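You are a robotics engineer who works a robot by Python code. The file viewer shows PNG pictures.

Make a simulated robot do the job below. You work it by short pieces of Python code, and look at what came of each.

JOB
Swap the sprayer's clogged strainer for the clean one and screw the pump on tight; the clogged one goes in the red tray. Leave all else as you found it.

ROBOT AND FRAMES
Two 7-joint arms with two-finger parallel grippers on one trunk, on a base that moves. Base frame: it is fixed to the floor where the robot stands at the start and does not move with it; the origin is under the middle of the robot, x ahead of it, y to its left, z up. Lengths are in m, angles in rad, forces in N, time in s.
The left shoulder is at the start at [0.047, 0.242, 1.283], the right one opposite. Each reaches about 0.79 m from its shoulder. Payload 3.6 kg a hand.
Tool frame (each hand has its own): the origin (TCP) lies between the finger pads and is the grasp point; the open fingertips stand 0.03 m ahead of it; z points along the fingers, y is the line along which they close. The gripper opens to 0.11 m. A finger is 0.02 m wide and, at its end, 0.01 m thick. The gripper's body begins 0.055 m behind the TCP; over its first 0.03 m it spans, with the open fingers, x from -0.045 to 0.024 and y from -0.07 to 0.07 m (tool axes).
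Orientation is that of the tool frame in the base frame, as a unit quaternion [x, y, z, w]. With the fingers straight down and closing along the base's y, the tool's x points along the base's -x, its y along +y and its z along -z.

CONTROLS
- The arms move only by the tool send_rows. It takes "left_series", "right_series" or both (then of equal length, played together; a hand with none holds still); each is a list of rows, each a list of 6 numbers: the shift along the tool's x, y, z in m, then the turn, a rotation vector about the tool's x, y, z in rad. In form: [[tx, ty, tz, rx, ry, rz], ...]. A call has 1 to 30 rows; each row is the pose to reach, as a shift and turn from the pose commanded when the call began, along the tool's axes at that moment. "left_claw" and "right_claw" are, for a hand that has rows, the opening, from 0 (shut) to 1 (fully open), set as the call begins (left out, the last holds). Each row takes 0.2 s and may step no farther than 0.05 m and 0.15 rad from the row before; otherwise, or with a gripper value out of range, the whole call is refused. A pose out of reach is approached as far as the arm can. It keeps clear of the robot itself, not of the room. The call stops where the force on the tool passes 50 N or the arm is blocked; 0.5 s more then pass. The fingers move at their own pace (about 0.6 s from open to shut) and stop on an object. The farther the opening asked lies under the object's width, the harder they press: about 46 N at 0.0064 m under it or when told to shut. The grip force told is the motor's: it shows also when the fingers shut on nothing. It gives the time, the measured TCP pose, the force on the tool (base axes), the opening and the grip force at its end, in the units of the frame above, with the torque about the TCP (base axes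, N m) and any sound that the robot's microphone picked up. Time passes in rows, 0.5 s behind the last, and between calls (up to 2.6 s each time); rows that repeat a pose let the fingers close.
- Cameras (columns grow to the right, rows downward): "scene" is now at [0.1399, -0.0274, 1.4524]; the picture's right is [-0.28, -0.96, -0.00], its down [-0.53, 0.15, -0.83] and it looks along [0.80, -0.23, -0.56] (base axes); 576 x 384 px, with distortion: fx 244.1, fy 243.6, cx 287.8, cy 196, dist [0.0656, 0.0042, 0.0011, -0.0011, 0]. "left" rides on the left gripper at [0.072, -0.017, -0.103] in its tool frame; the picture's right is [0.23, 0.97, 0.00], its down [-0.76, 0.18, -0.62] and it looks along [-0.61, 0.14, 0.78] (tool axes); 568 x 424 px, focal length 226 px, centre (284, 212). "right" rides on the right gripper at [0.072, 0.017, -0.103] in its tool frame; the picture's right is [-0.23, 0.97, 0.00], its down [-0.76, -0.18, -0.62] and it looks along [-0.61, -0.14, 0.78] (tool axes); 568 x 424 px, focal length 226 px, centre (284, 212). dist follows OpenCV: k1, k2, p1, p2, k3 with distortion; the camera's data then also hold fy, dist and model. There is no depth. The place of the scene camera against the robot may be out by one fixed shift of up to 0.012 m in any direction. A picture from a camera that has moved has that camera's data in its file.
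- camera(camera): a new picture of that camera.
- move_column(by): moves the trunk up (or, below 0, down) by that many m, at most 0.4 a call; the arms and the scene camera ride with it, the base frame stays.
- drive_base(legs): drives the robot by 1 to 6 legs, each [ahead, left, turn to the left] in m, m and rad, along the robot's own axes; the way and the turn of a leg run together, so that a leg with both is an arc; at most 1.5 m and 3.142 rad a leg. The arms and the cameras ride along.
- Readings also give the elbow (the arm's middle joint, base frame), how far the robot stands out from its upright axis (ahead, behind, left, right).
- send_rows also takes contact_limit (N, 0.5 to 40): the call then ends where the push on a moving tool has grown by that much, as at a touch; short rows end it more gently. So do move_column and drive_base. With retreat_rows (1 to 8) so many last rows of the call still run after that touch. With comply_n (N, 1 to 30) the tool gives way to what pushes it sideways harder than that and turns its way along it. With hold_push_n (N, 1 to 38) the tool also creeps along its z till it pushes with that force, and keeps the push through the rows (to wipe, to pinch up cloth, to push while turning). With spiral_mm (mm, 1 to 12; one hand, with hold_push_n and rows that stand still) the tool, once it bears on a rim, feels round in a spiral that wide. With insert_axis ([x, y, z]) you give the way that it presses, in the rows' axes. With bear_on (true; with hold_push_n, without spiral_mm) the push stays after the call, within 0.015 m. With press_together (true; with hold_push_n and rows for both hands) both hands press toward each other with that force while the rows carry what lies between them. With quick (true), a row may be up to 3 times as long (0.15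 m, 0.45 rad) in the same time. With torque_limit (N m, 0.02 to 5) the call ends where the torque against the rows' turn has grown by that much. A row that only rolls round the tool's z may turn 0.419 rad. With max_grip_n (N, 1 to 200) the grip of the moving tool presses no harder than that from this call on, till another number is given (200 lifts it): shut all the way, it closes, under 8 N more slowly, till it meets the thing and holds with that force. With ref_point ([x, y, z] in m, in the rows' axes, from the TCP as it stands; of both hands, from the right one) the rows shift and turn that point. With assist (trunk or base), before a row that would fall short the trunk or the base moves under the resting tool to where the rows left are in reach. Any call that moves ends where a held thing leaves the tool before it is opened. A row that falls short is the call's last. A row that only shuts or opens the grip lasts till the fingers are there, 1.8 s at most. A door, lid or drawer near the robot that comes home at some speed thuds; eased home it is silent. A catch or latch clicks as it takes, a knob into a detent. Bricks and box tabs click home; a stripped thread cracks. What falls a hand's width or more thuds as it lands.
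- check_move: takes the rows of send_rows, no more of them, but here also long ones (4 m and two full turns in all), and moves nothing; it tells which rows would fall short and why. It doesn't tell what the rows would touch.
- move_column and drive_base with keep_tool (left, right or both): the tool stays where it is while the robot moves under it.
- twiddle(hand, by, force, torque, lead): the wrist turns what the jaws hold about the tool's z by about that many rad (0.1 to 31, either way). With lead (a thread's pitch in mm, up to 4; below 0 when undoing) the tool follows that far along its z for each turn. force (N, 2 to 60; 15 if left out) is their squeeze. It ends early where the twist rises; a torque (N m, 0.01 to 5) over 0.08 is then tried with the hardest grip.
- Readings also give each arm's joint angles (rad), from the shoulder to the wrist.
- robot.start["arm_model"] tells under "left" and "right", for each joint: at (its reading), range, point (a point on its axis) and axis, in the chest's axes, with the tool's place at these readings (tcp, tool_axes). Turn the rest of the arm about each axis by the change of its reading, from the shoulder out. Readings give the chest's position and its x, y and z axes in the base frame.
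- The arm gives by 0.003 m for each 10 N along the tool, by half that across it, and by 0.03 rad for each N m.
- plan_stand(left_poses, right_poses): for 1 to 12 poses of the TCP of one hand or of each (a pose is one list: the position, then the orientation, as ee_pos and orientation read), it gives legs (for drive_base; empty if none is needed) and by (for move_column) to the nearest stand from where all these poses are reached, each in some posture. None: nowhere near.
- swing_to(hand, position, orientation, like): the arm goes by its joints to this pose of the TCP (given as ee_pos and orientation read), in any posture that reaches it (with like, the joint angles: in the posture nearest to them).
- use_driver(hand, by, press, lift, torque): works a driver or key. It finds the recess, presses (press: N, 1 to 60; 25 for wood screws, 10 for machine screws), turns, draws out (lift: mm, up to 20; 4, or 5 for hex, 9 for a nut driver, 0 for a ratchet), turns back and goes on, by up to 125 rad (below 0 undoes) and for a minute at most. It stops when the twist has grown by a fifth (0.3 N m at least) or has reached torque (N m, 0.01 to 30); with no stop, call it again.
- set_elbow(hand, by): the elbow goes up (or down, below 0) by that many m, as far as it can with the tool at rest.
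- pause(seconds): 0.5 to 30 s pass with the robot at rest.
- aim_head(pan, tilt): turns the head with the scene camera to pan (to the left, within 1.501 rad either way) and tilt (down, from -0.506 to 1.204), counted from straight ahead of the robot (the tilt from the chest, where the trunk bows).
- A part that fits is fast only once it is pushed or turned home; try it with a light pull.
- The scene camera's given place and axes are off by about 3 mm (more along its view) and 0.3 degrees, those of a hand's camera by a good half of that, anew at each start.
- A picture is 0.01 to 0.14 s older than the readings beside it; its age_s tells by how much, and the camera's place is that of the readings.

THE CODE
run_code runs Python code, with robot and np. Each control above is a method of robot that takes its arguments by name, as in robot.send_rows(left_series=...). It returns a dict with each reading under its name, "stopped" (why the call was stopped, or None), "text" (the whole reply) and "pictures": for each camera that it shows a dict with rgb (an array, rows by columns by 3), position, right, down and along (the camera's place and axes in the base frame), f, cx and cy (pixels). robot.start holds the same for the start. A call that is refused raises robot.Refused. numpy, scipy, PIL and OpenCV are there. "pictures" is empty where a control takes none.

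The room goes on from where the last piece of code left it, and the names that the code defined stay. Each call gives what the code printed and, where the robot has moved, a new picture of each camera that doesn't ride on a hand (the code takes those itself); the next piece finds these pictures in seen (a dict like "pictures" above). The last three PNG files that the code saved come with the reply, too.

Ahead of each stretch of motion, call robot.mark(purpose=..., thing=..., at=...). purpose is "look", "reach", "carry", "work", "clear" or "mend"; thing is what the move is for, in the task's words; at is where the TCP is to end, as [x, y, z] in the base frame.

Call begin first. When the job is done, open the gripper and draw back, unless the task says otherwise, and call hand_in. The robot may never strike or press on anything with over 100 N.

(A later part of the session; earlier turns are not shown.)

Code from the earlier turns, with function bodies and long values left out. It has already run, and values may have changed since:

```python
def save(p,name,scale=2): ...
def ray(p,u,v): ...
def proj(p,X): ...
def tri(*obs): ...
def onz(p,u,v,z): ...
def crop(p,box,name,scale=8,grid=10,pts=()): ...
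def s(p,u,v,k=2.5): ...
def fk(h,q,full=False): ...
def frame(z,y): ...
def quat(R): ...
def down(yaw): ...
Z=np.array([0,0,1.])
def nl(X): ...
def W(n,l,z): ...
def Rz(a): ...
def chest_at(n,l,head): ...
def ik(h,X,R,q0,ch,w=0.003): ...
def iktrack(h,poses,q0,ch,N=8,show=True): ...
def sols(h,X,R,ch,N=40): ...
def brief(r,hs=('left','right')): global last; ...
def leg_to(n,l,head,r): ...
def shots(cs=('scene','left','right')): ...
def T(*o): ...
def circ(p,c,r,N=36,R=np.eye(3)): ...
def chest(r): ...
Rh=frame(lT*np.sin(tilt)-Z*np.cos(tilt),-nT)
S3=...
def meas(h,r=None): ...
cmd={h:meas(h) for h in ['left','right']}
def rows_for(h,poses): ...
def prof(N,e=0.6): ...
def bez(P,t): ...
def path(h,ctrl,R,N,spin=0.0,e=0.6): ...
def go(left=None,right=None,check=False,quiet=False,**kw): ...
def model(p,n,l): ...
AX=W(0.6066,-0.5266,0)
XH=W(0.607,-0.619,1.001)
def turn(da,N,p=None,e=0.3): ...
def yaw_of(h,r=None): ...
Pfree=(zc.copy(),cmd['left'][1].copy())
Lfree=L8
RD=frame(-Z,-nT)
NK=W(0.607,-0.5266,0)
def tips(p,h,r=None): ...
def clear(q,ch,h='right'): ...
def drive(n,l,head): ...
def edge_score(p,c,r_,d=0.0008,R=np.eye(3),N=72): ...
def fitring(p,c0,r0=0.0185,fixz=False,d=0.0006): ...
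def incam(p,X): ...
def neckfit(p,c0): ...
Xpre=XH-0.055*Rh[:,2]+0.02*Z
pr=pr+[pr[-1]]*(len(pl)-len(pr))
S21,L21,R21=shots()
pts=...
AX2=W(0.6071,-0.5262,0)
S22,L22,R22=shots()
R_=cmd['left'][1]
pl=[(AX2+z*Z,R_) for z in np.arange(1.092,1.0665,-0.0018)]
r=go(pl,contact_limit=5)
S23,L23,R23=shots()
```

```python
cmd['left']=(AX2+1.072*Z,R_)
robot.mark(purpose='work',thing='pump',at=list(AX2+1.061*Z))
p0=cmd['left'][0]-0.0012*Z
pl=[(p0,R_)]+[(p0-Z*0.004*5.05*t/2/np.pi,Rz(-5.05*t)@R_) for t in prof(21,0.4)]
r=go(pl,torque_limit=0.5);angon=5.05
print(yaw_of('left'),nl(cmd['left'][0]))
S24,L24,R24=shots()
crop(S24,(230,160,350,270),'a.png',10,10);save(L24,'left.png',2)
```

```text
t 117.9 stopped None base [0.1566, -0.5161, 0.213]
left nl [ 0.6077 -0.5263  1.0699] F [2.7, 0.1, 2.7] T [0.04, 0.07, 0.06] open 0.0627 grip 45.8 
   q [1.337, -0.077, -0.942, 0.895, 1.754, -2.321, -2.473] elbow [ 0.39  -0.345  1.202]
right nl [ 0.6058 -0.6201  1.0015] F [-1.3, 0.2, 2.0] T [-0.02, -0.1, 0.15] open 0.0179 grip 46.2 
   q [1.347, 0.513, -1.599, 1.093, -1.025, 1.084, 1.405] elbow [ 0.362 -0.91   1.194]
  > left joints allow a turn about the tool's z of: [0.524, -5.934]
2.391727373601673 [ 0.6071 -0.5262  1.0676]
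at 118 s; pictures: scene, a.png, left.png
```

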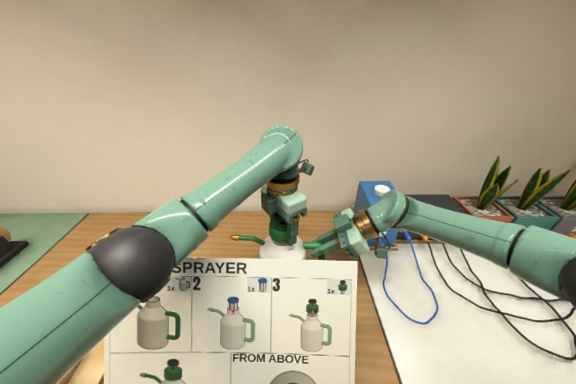

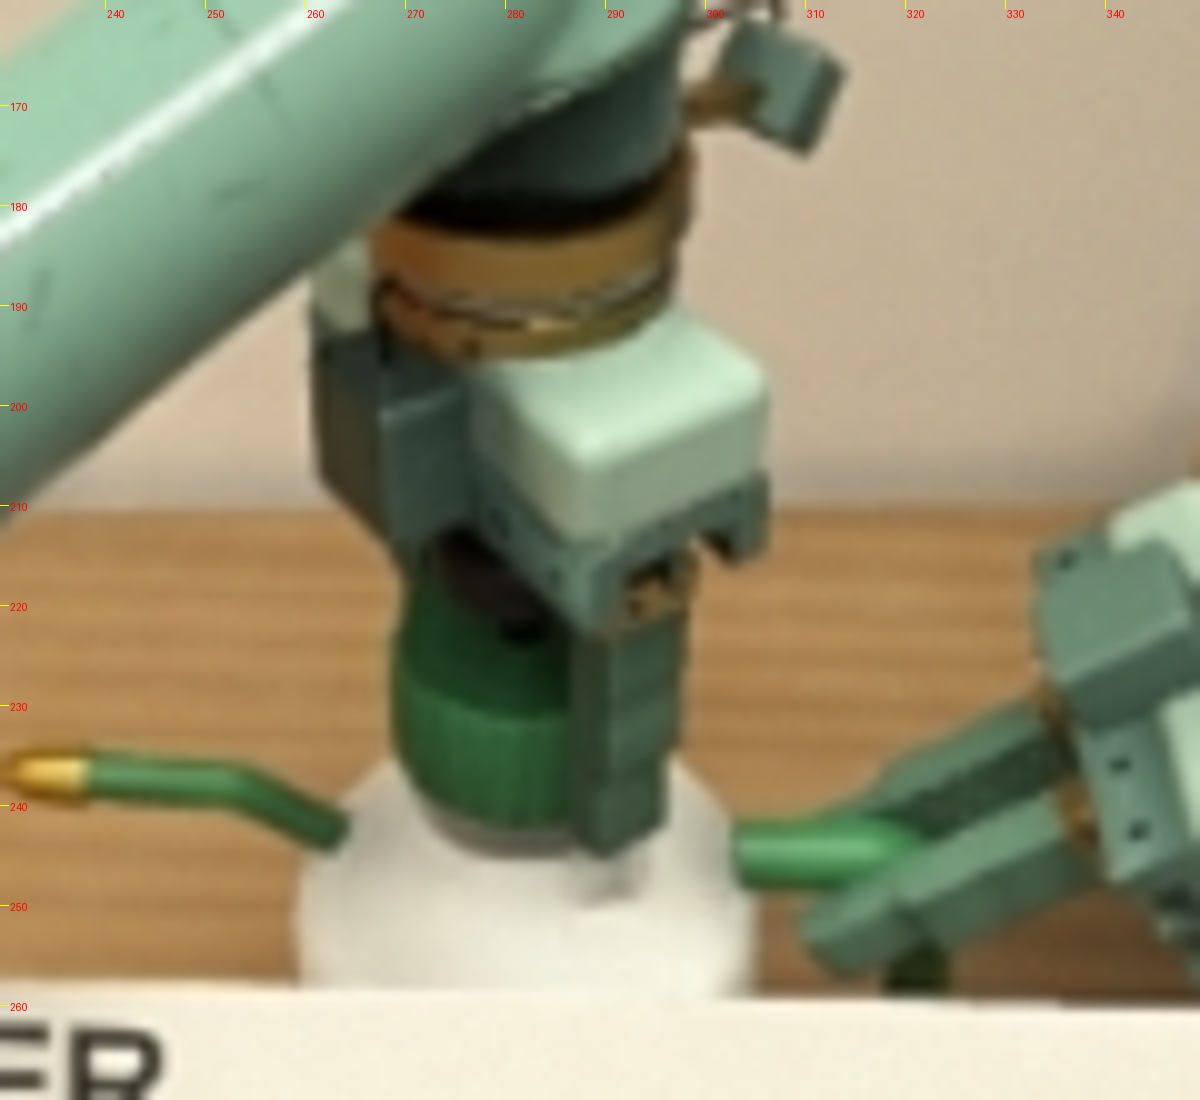

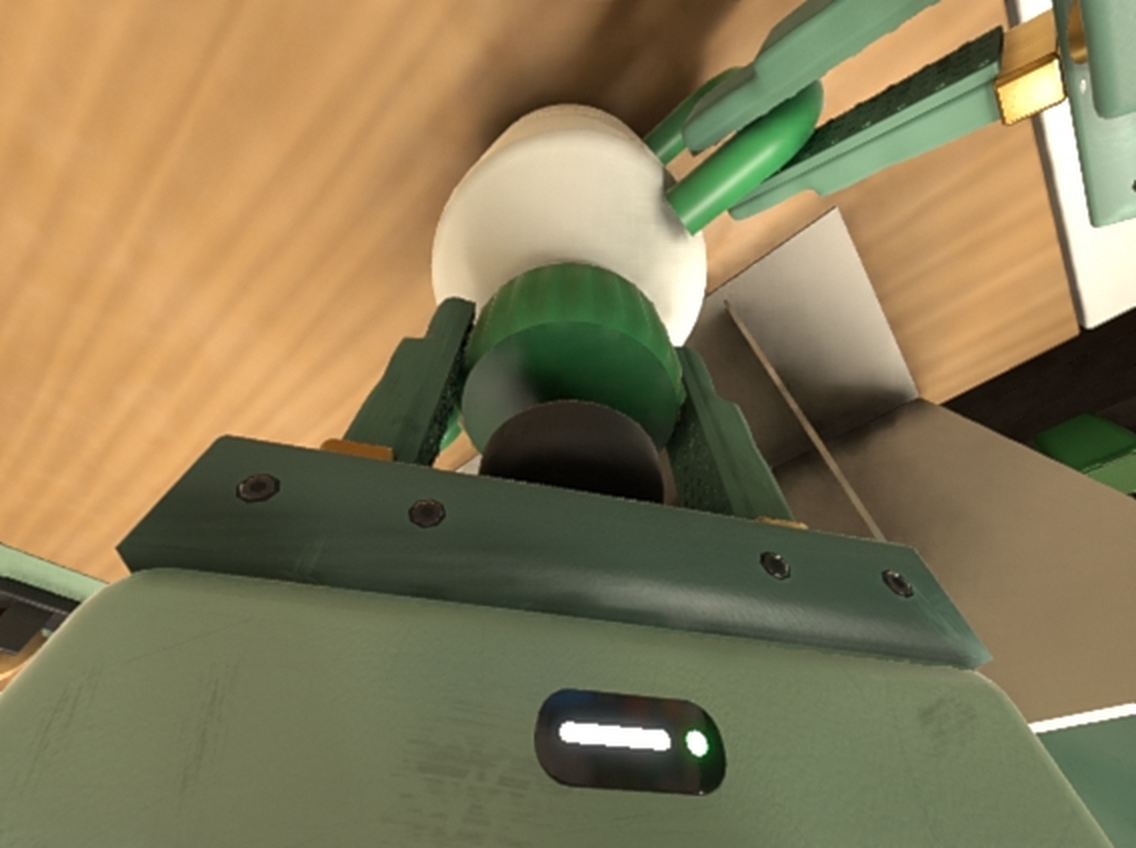

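```python
robot.mark(purpose='work',thing='pump',at=list(AX2+1.061*Z))
def windback(a,dz=0):
    p0,R0_=cmd['left'];p0=p0+dz*Z
    r=go([(p0,R0_)]+[(p0,Rz(a*t)@R0_) for t in prof(int(np.ceil(a/0.34)),0.4)],left_claw=0.72)
    return go([cmd['left']],left_claw=0)
r=windback(5.4,0.0007)
r=go(turn(-5.4,20),torque_limit=0.5);angon+=5.4
if r['stopped'] is None:
    r=windback(5.4)
    y0=yaw_of('left');p0,R0_=cmd['left']
    steps=[0.15,0.25]+[0.3]*11+[0.25,0.2,0.15,0.12]+[0.09]*11
    pl=[(p0-Z*0.004*a/2/np.pi,Rz(-a)@R0_) for a in np.cumsum(steps)]
    r=go(pl,torque_limit=0.5)
    print('turned',(y0-yaw_of('left'))%(2*np.pi),sum(steps))
S25,L25,R25=shots()
crop(S25,(230,160,350,270),'a.png',10,10);save(L25,'left.png',2)
```

```text
t 122.4 stopped None base [0.1566, -0.5161, 0.212]
left nl [ 0.6081 -0.526   1.0696] F [-0.2, 0.2, 0.6] T [0.02, -0.01, 0.0] open 0.079 grip 0.1 
   q [1.573, 0.009, -1.496, 0.888, 2.093, -1.932, 2.81] elbow [ 0.403 -0.326  1.258]
right nl [ 0.6063 -0.6205  1.0018] F [0.0, -0.6, 1.1] T [0.0, 0.04, 0.03] open 0.0179 grip 45.4 
   q [1.347, 0.513, -1.599, 1.093, -1.023, 1.082, 1.41] elbow [ 0.362 -0.91   1.194]
  > left joints allow a turn about the tool's z of: [5.934, -0.524]
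t 123.3 stopped None base [0.1566, -0.5161, 0.212]
left nl [ 0.6085 -0.5259  1.07  ] F [-1.2, 1.0, 1.5] T [0.0, 0.0, -0.02] open 0.0626 grip 45.8 
   q [1.573, 0.005, -1.492, 0.881, 2.093, -1.936, 2.801] elbow [ 0.405 -0.324  1.26 ]
right nl [ 0.6064 -0.6205  1.0018] F [0.4, 0.0, 2.2] T [0.01, -0.01, -0.03] open 0.0179 grip 46.5 
   q [1.347, 0.513, -1.599, 1.091, -1.023, 1.082, 1.41] elbow [ 0.362 -0.91   1.194]
  > left_mean force: [-0.33, 0.16, 0.79]
  > right_mean force: [-0.11, -0.01, 1.54]
  > left joints allow a turn about the tool's z of: [5.934, -0.524]
t 127.8 stopped None base [0.1566, -0.5161, 0.213]
left nl [ 0.6102 -0.5259  1.0657] F [0.1, 0.5, 0.4] T [0.04, 0.01, 0.05] open 0.0626 grip 45.9 
   q [1.326, -0.084, -0.923, 0.883, 1.733, -2.323, -2.485] elbow [ 0.388 -0.346  1.2  ]
right nl [ 0.6064 -0.6203  1.0018] F [-0.7, 0.3, 1.6] T [-0.01, 0.01, -0.02] open 0.0179 grip 45.6 
   q [1.347, 0.513, -1.599, 1.093, -1.023, 1.08, 1.412] elbow [ 0.362 -0.91   1.194]
  > left joints allow a turn about the tool's z of: [0.524, -5.585]
t 131.8 stopped None base [0.1566, -0.5161, 0.212]
left nl [ 0.6077 -0.5248  1.0667] F [-0.3, 0.7, 0.1] T [0.01, 0.01, 0.0] open 0.0788 grip 0.1 
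   q [1.548, 0.007, -1.454, 0.883, 2.063, -1.953, 2.812] elbow [ 0.403 -0.322  1.256]
right nl [ 0.6065 -0.6203  1.0018] F [-1.2, -0.4, 2.0] T [0.02, 0.0, -0.01] open 0.0179 grip 45.6 
   q [1.347, 0.513, -1.599, 1.091, -1.023, 1.082, 1.41] elbow [ 0.362 -0.91   1.194]
  > left joints allow a turn about the tool's z of: [5.934, -0.175]
t 132.8 stopped None base [0.1566, -0.5161, 0.212]
left nl [ 0.6087 -0.525   1.0663] F [-1.7, -0.2, 1.9] T [-0.01, 0.0, 0.0] open 0.063 grip 46.3 
   q [1.548, 0.009, -1.452, 0.888, 2.056, -1.95, 2.806] elbow [ 0.4   -0.323  1.255]
right nl [ 0.6065 -0.6205  1.0018] F [2.3, 0.9, 1.3] T [0.07, 0.09, -0.06] open 0.0179 grip 46.1 
   q [1.346, 0.513, -1.599, 1.091, -1.023, 1.08, 1.412] elbow [ 0.362 -0.91   1.194]
  > left_mean force: [-0.45, 0.21, 1.08]
  > right_mean force: [0.48, 0.56, 1.75]
  > left joints allow a turn about the tool's z of: [5.934, -0.175]
t 139.1 stopped stopped in row 28 (left hand): the torque grew by the amount asked; the commanded pose is now the measured one base [0.1566, -0.5161, 0.213]
left nl [ 0.6081 -0.5265  1.0629] F [1.2, -0.1, -0.1] T [0.06, 0.05, -0.06] open 0.063 grip 46.1 
   q [1.316, -0.079, -0.925, 0.901, 1.723, -2.316, -2.445] elbow [ 0.387 -0.346  1.198]
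right nl [ 0.6062 -0.6206  1.0018] F [-1.4, -0.1, 0.4] T [-0.03, -0.04, 0.2] open 0.0179 grip 45.6 
   q [1.347, 0.511, -1.599, 1.087, -1.025, 1.089, 1.401] elbow [ 0.361 -0.905  1.196]
  > left joints allow a turn about the tool's z of: [0.524, -5.585]
  > stopped in row 28 (left hand): the torque grew by the amount asked; the commanded pose is now the measured one
turned 5.366087776188792 5.41
at 139 s; pictures: scene, a.png, left.png
```

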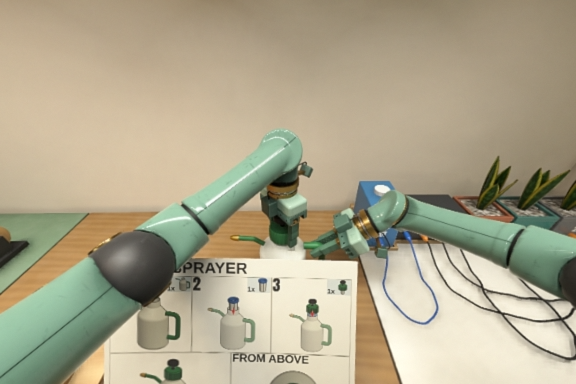

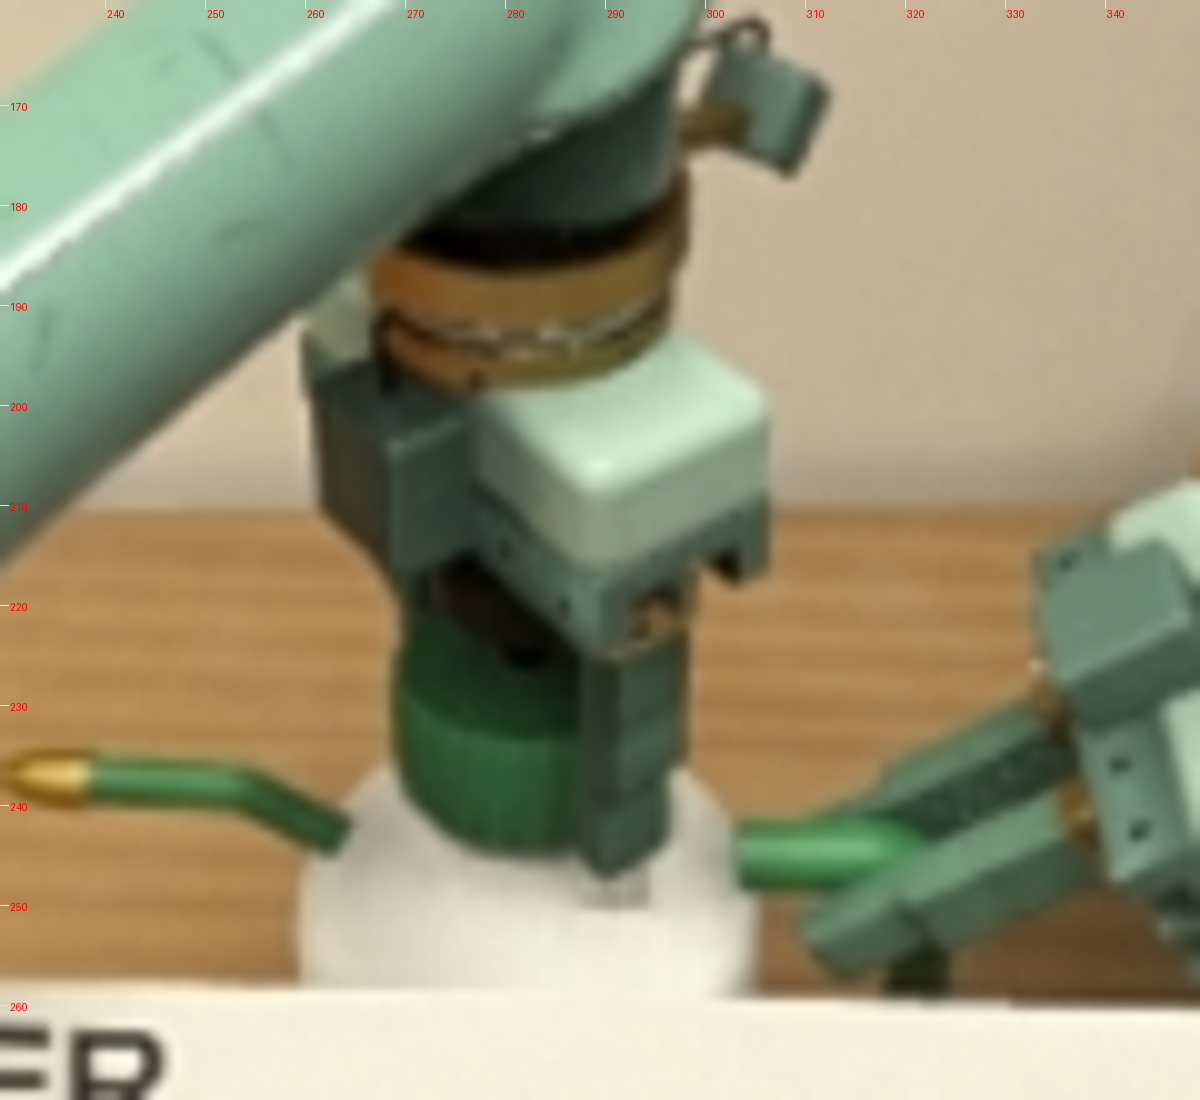

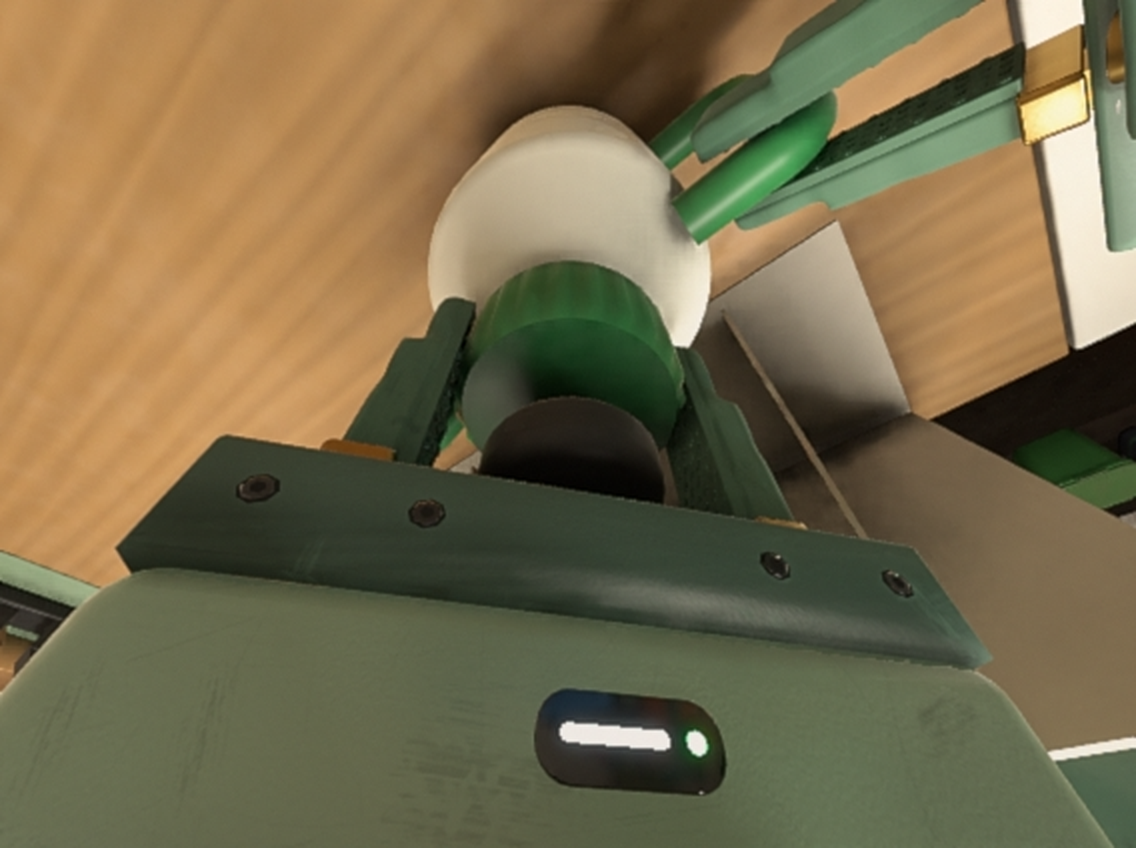

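```python
y0=yaw_of('left');p0,R0_=cmd['left']
pl=[(p0-Z*0.004*a/2/np.pi,Rz(-a)@R0_) for a in np.arange(0.025,0.401,0.025)]
r=go(pl,torque_limit=1.3)
print('turned',(y0-yaw_of('left')))
S26,L26,R26=shots()
crop(S26,(230,160,350,270),'a.png',10,10);save(L26,'left.png',2);save(R26,'right.png',2)
```

```text
t 141.0 stopped stopped in row 6 (left hand): the torque grew by the amount asked; the commanded pose is now the measured one base [0.1566, -0.5161, 0.213]
left nl [ 0.6121 -0.5265  1.0633] F [-0.3, 0.0, 0.3] T [-0.02, 0.07, 0.11] open 0.063 grip 46.0 
   q [1.321, -0.087, -0.916, 0.876, 1.705, -2.304, -2.536] elbow [ 0.39  -0.347  1.198]
right nl [ 0.6059 -0.6207  1.002 ] F [-0.3, 0.0, 0.2] T [0.0, 0.06, 0.0] open 0.018 grip 45.8 
   q [1.344, 0.524, -1.597, 1.112, -1.019, 1.059, 1.443] elbow [ 0.36  -0.911  1.193]
  > left joints allow a turn about the tool's z of: [0.349, -5.585]
  > stopped in row 6 (left hand): the torque grew by the amount asked; the commanded pose is now the measured one
turned 0.06834471927662822
at 141 s; pictures: scene, a.png, left.png, right.png
```

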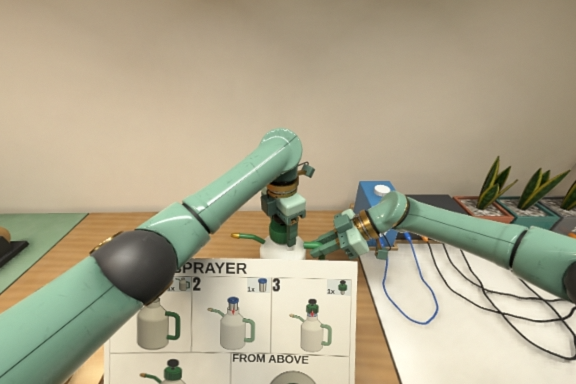

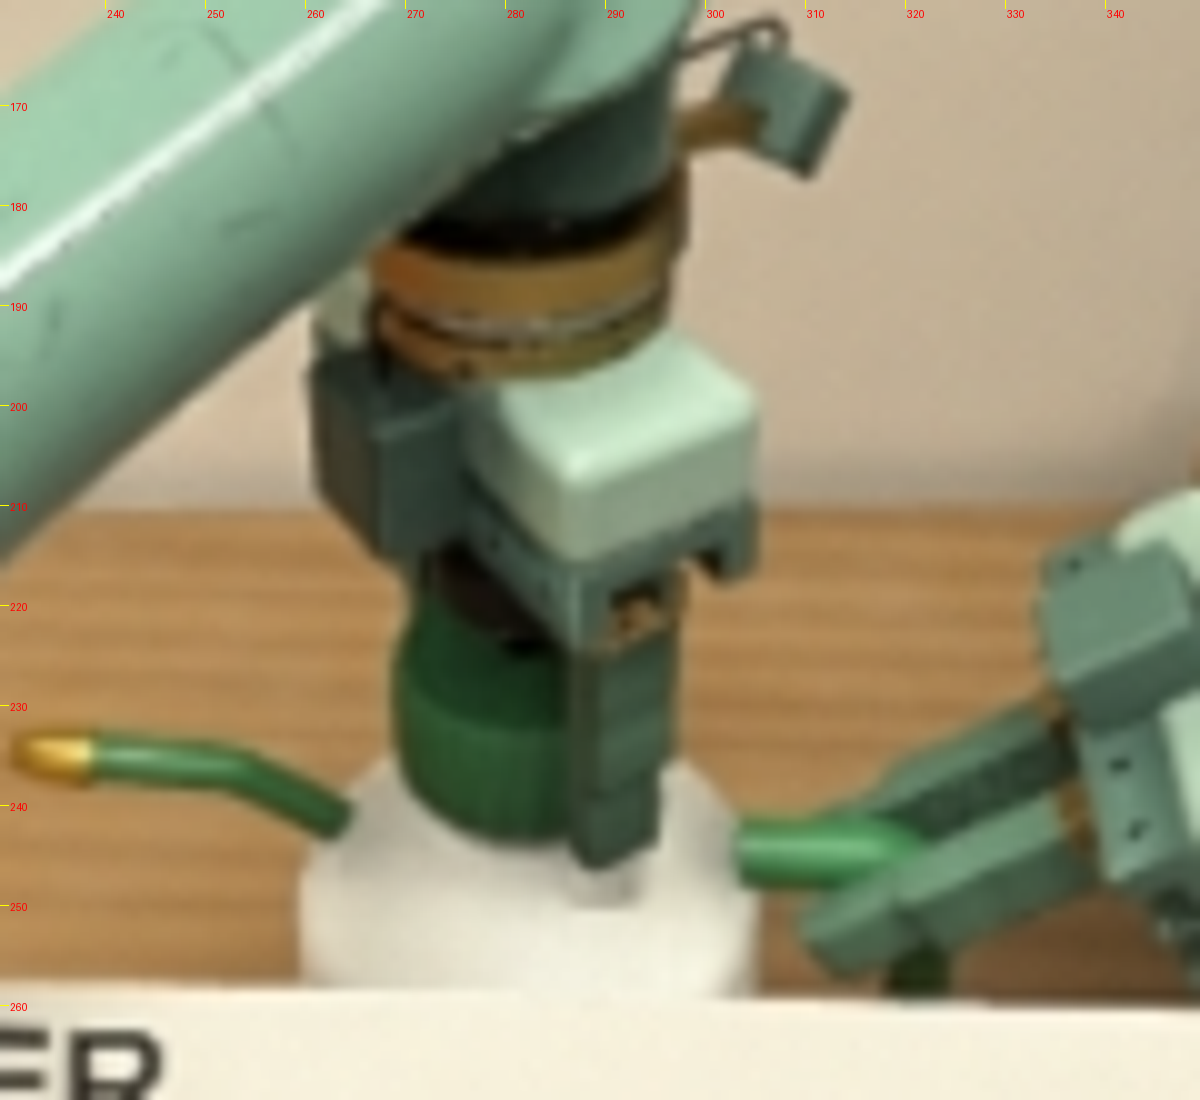

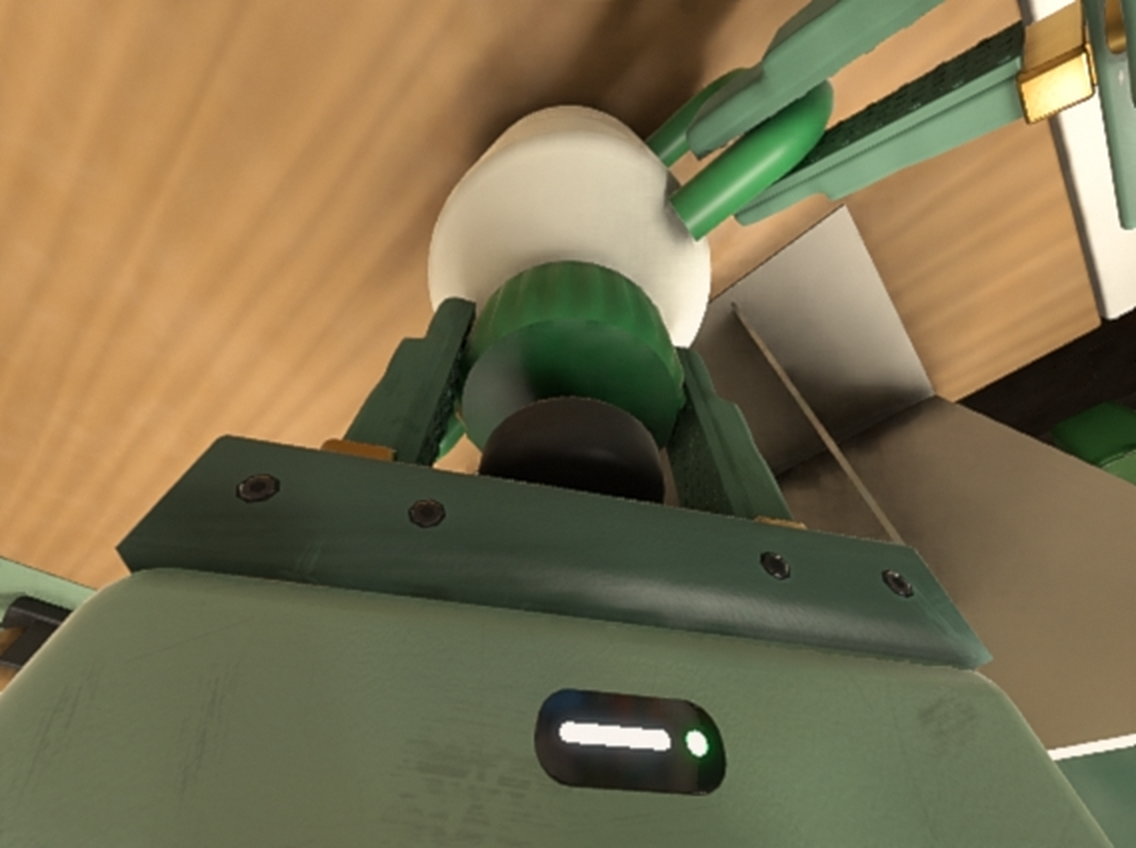

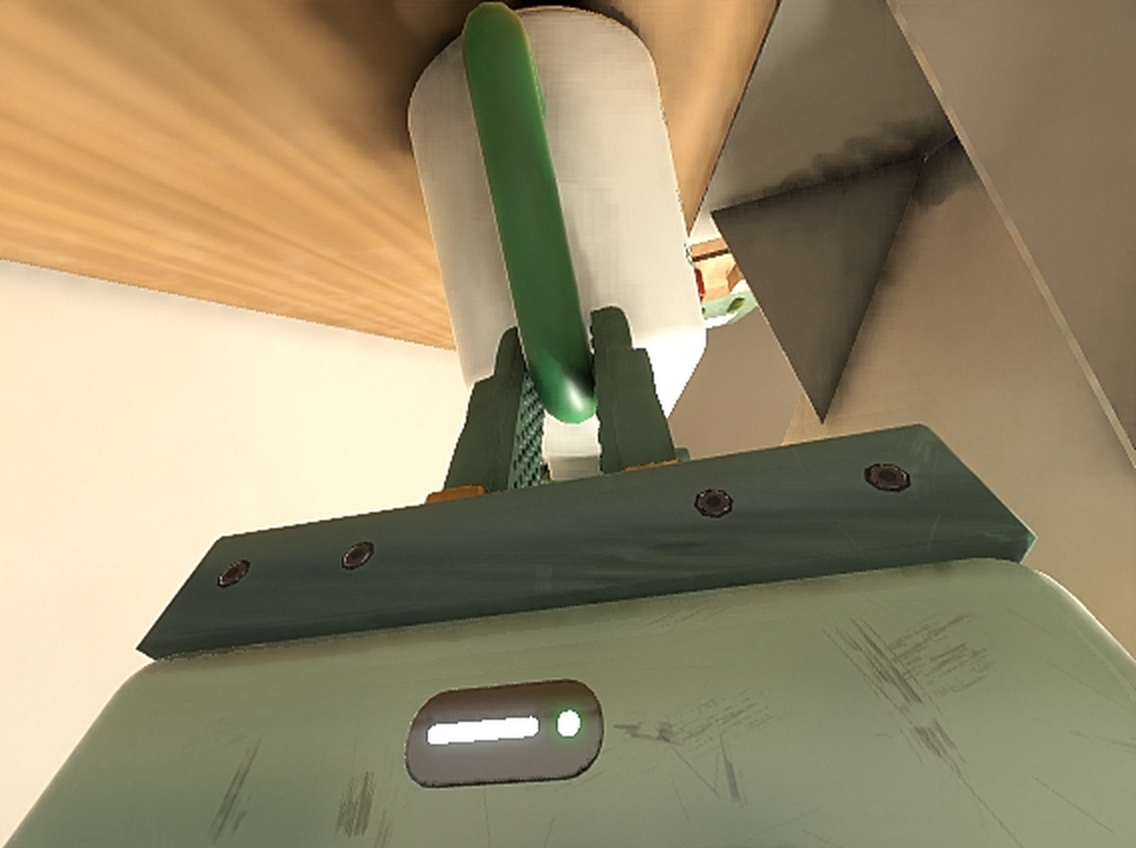

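```python
cmd['left']=meas('left');cmd['right']=meas('right')
p0=cmd['left'][0];p1,R1=cmd['right']
robot.mark(purpose='clear',thing='sprayer',at=list(W(0.52,-0.40,1.26)))
pl=[cmd['left']]*3+path('left',[p0+0.10*Z,p0+0.2*Z,W(0.52,-0.40,1.26)],None,11,e=0.8)
pr=[cmd['right']]*3+path('right',[p1-0.07*R1[:,2],p1-0.14*R1[:,2],W(0.57,-0.78,1.18)],None,11,e=0.8)
r=go(pl,pr,left_claw=0.85,right_claw=0.7)
S27,L27,R27=shots()
crop(S27,(220,170,350,280),'a.png',9,10);crop(R27,(200,0,340,180),'right.png',7,10,model(R27,0.6115,-0.5265));save(L27,'left.png',2)
print('card',nl(onz(S27,103,257,1.122)),nl(onz(S3,111,257.5,1.122)))
```

```text
t 144.9 stopped None base [0.1566, -0.5162, 0.212]
left nl [ 0.5179 -0.3985  1.2605] F [0.0, 0.4, 0.3] T [0.0, 0.05, -0.03] open 0.0935 grip 0.1 
   q [1.89, 0.511, -1.375, 1.555, 2.691, -2.4, -2.129] elbow [ 0.364 -0.169  1.356]
right nl [ 0.5684 -0.7805  1.1812] F [-0.3, 0.9, -0.2] T [0.0, -0.02, 0.03] open 0.0773 grip 0.0 
   q [1.672, 0.972, -1.58, 1.381, -1.079, 1.47, 1.435] elbow [ 0.289 -1.021  1.286]
  > left joints allow a turn about the tool's z of: [1.222, -5.76]
  > right joints allow a turn about the tool's z of: [1.571, -4.363]
card [ 0.4693 -0.2348  1.122 ] [ 0.4665 -0.237   1.122 ]
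at 145 s; pictures: scene, a.png, right.png, left.png
```

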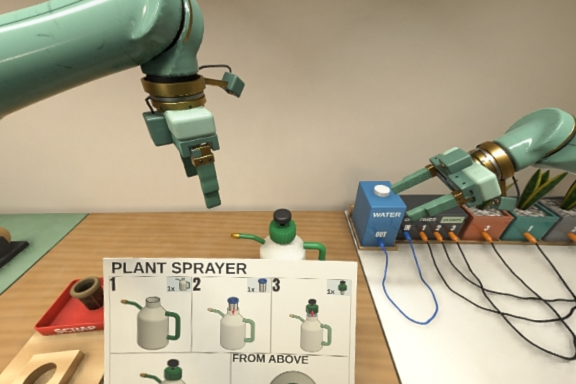

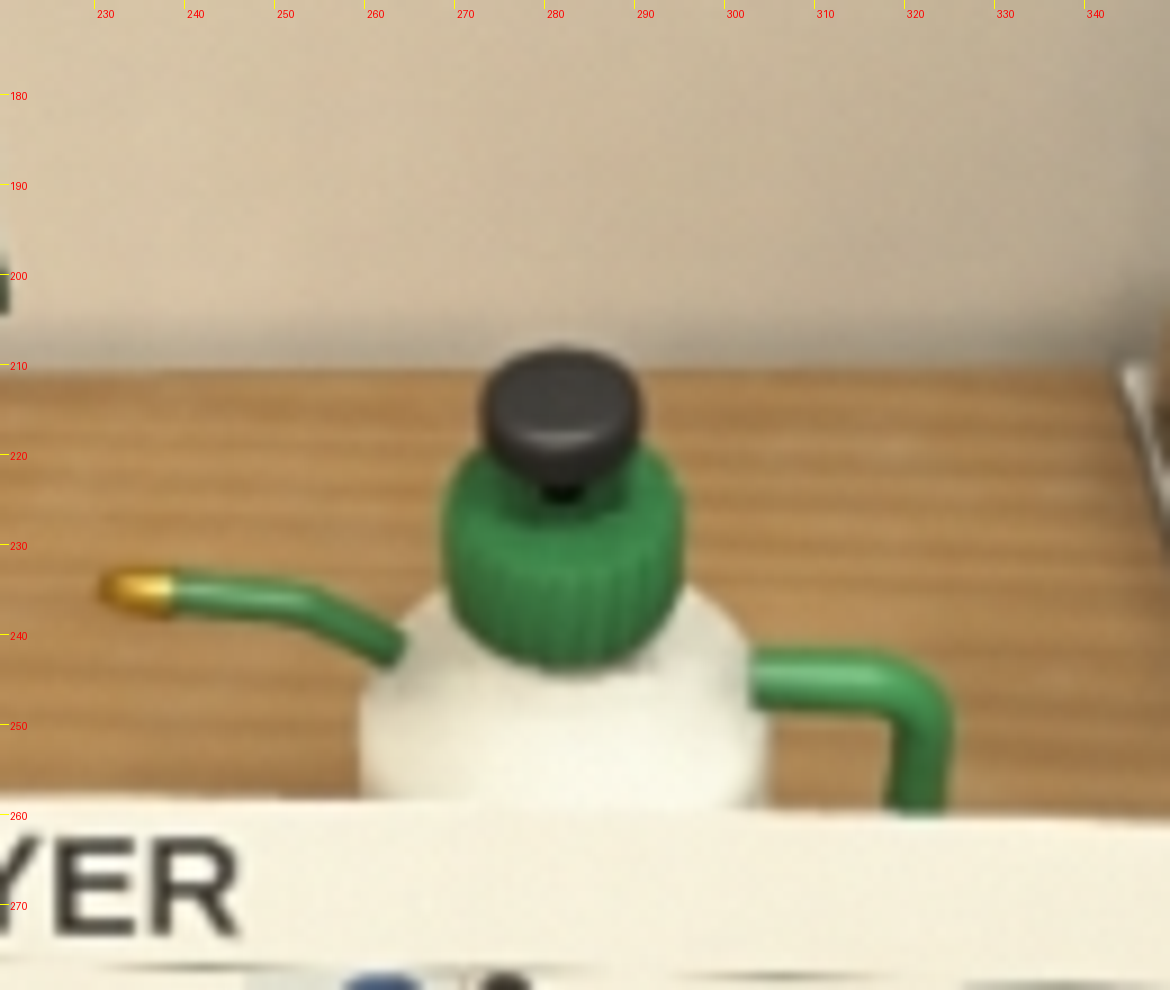

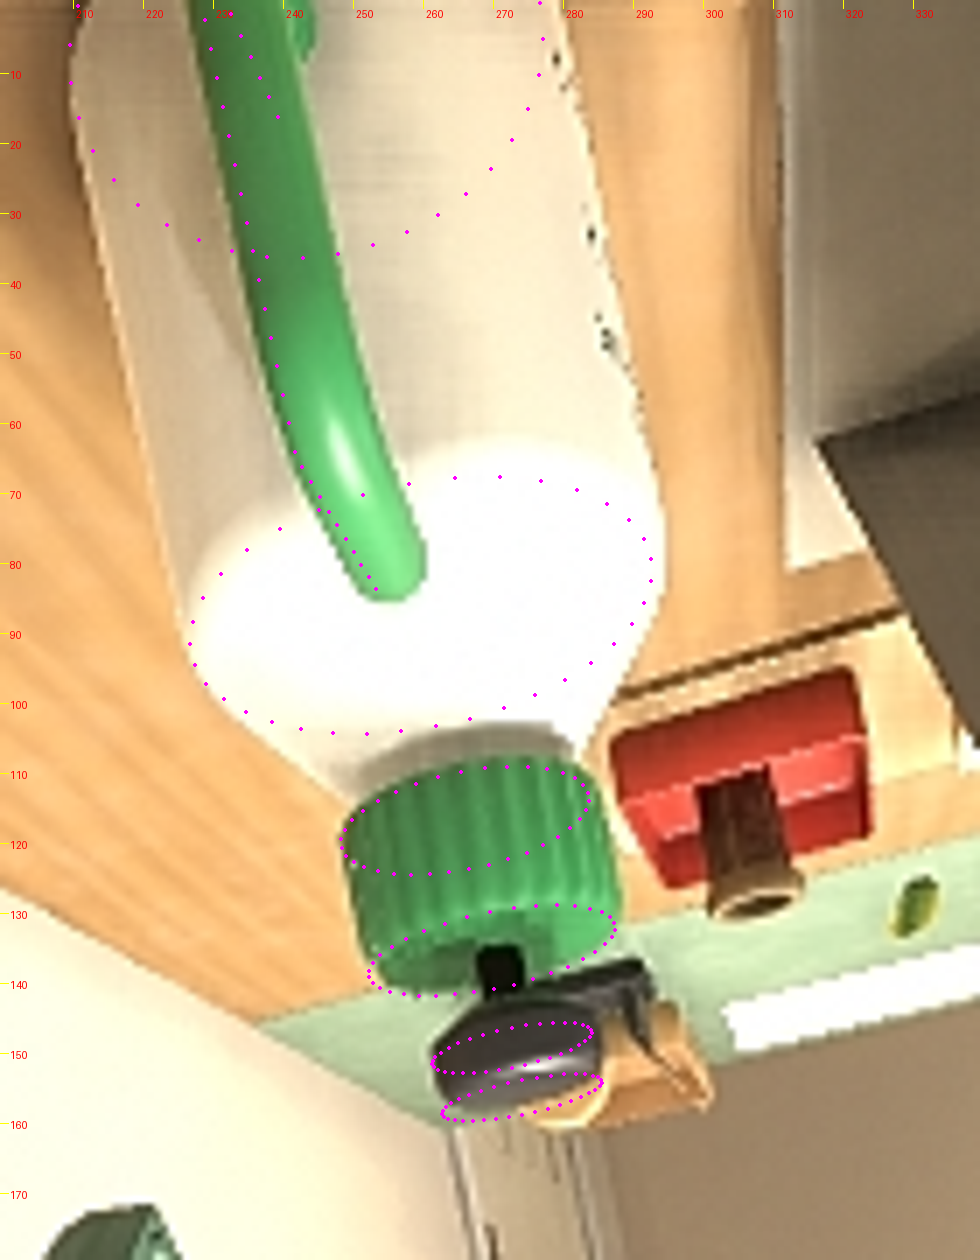

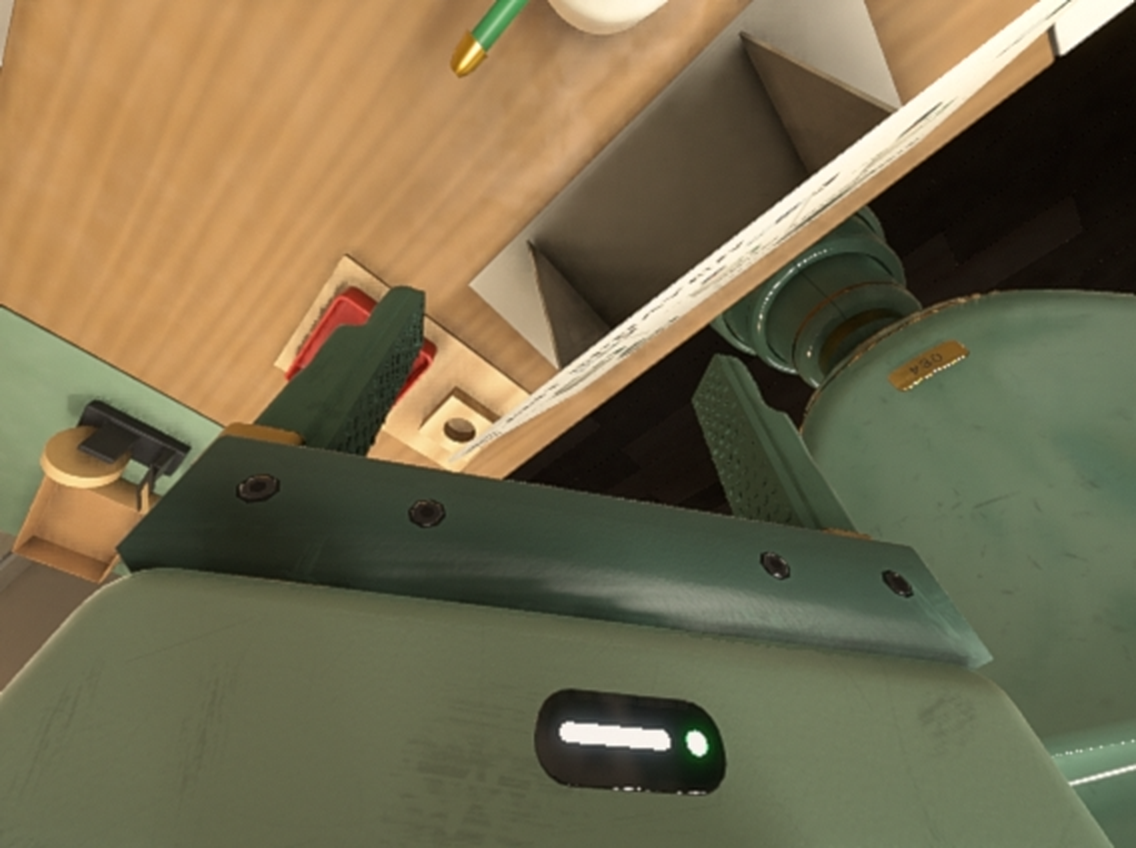

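Request:
hand_in()

```text
Handed in.
```

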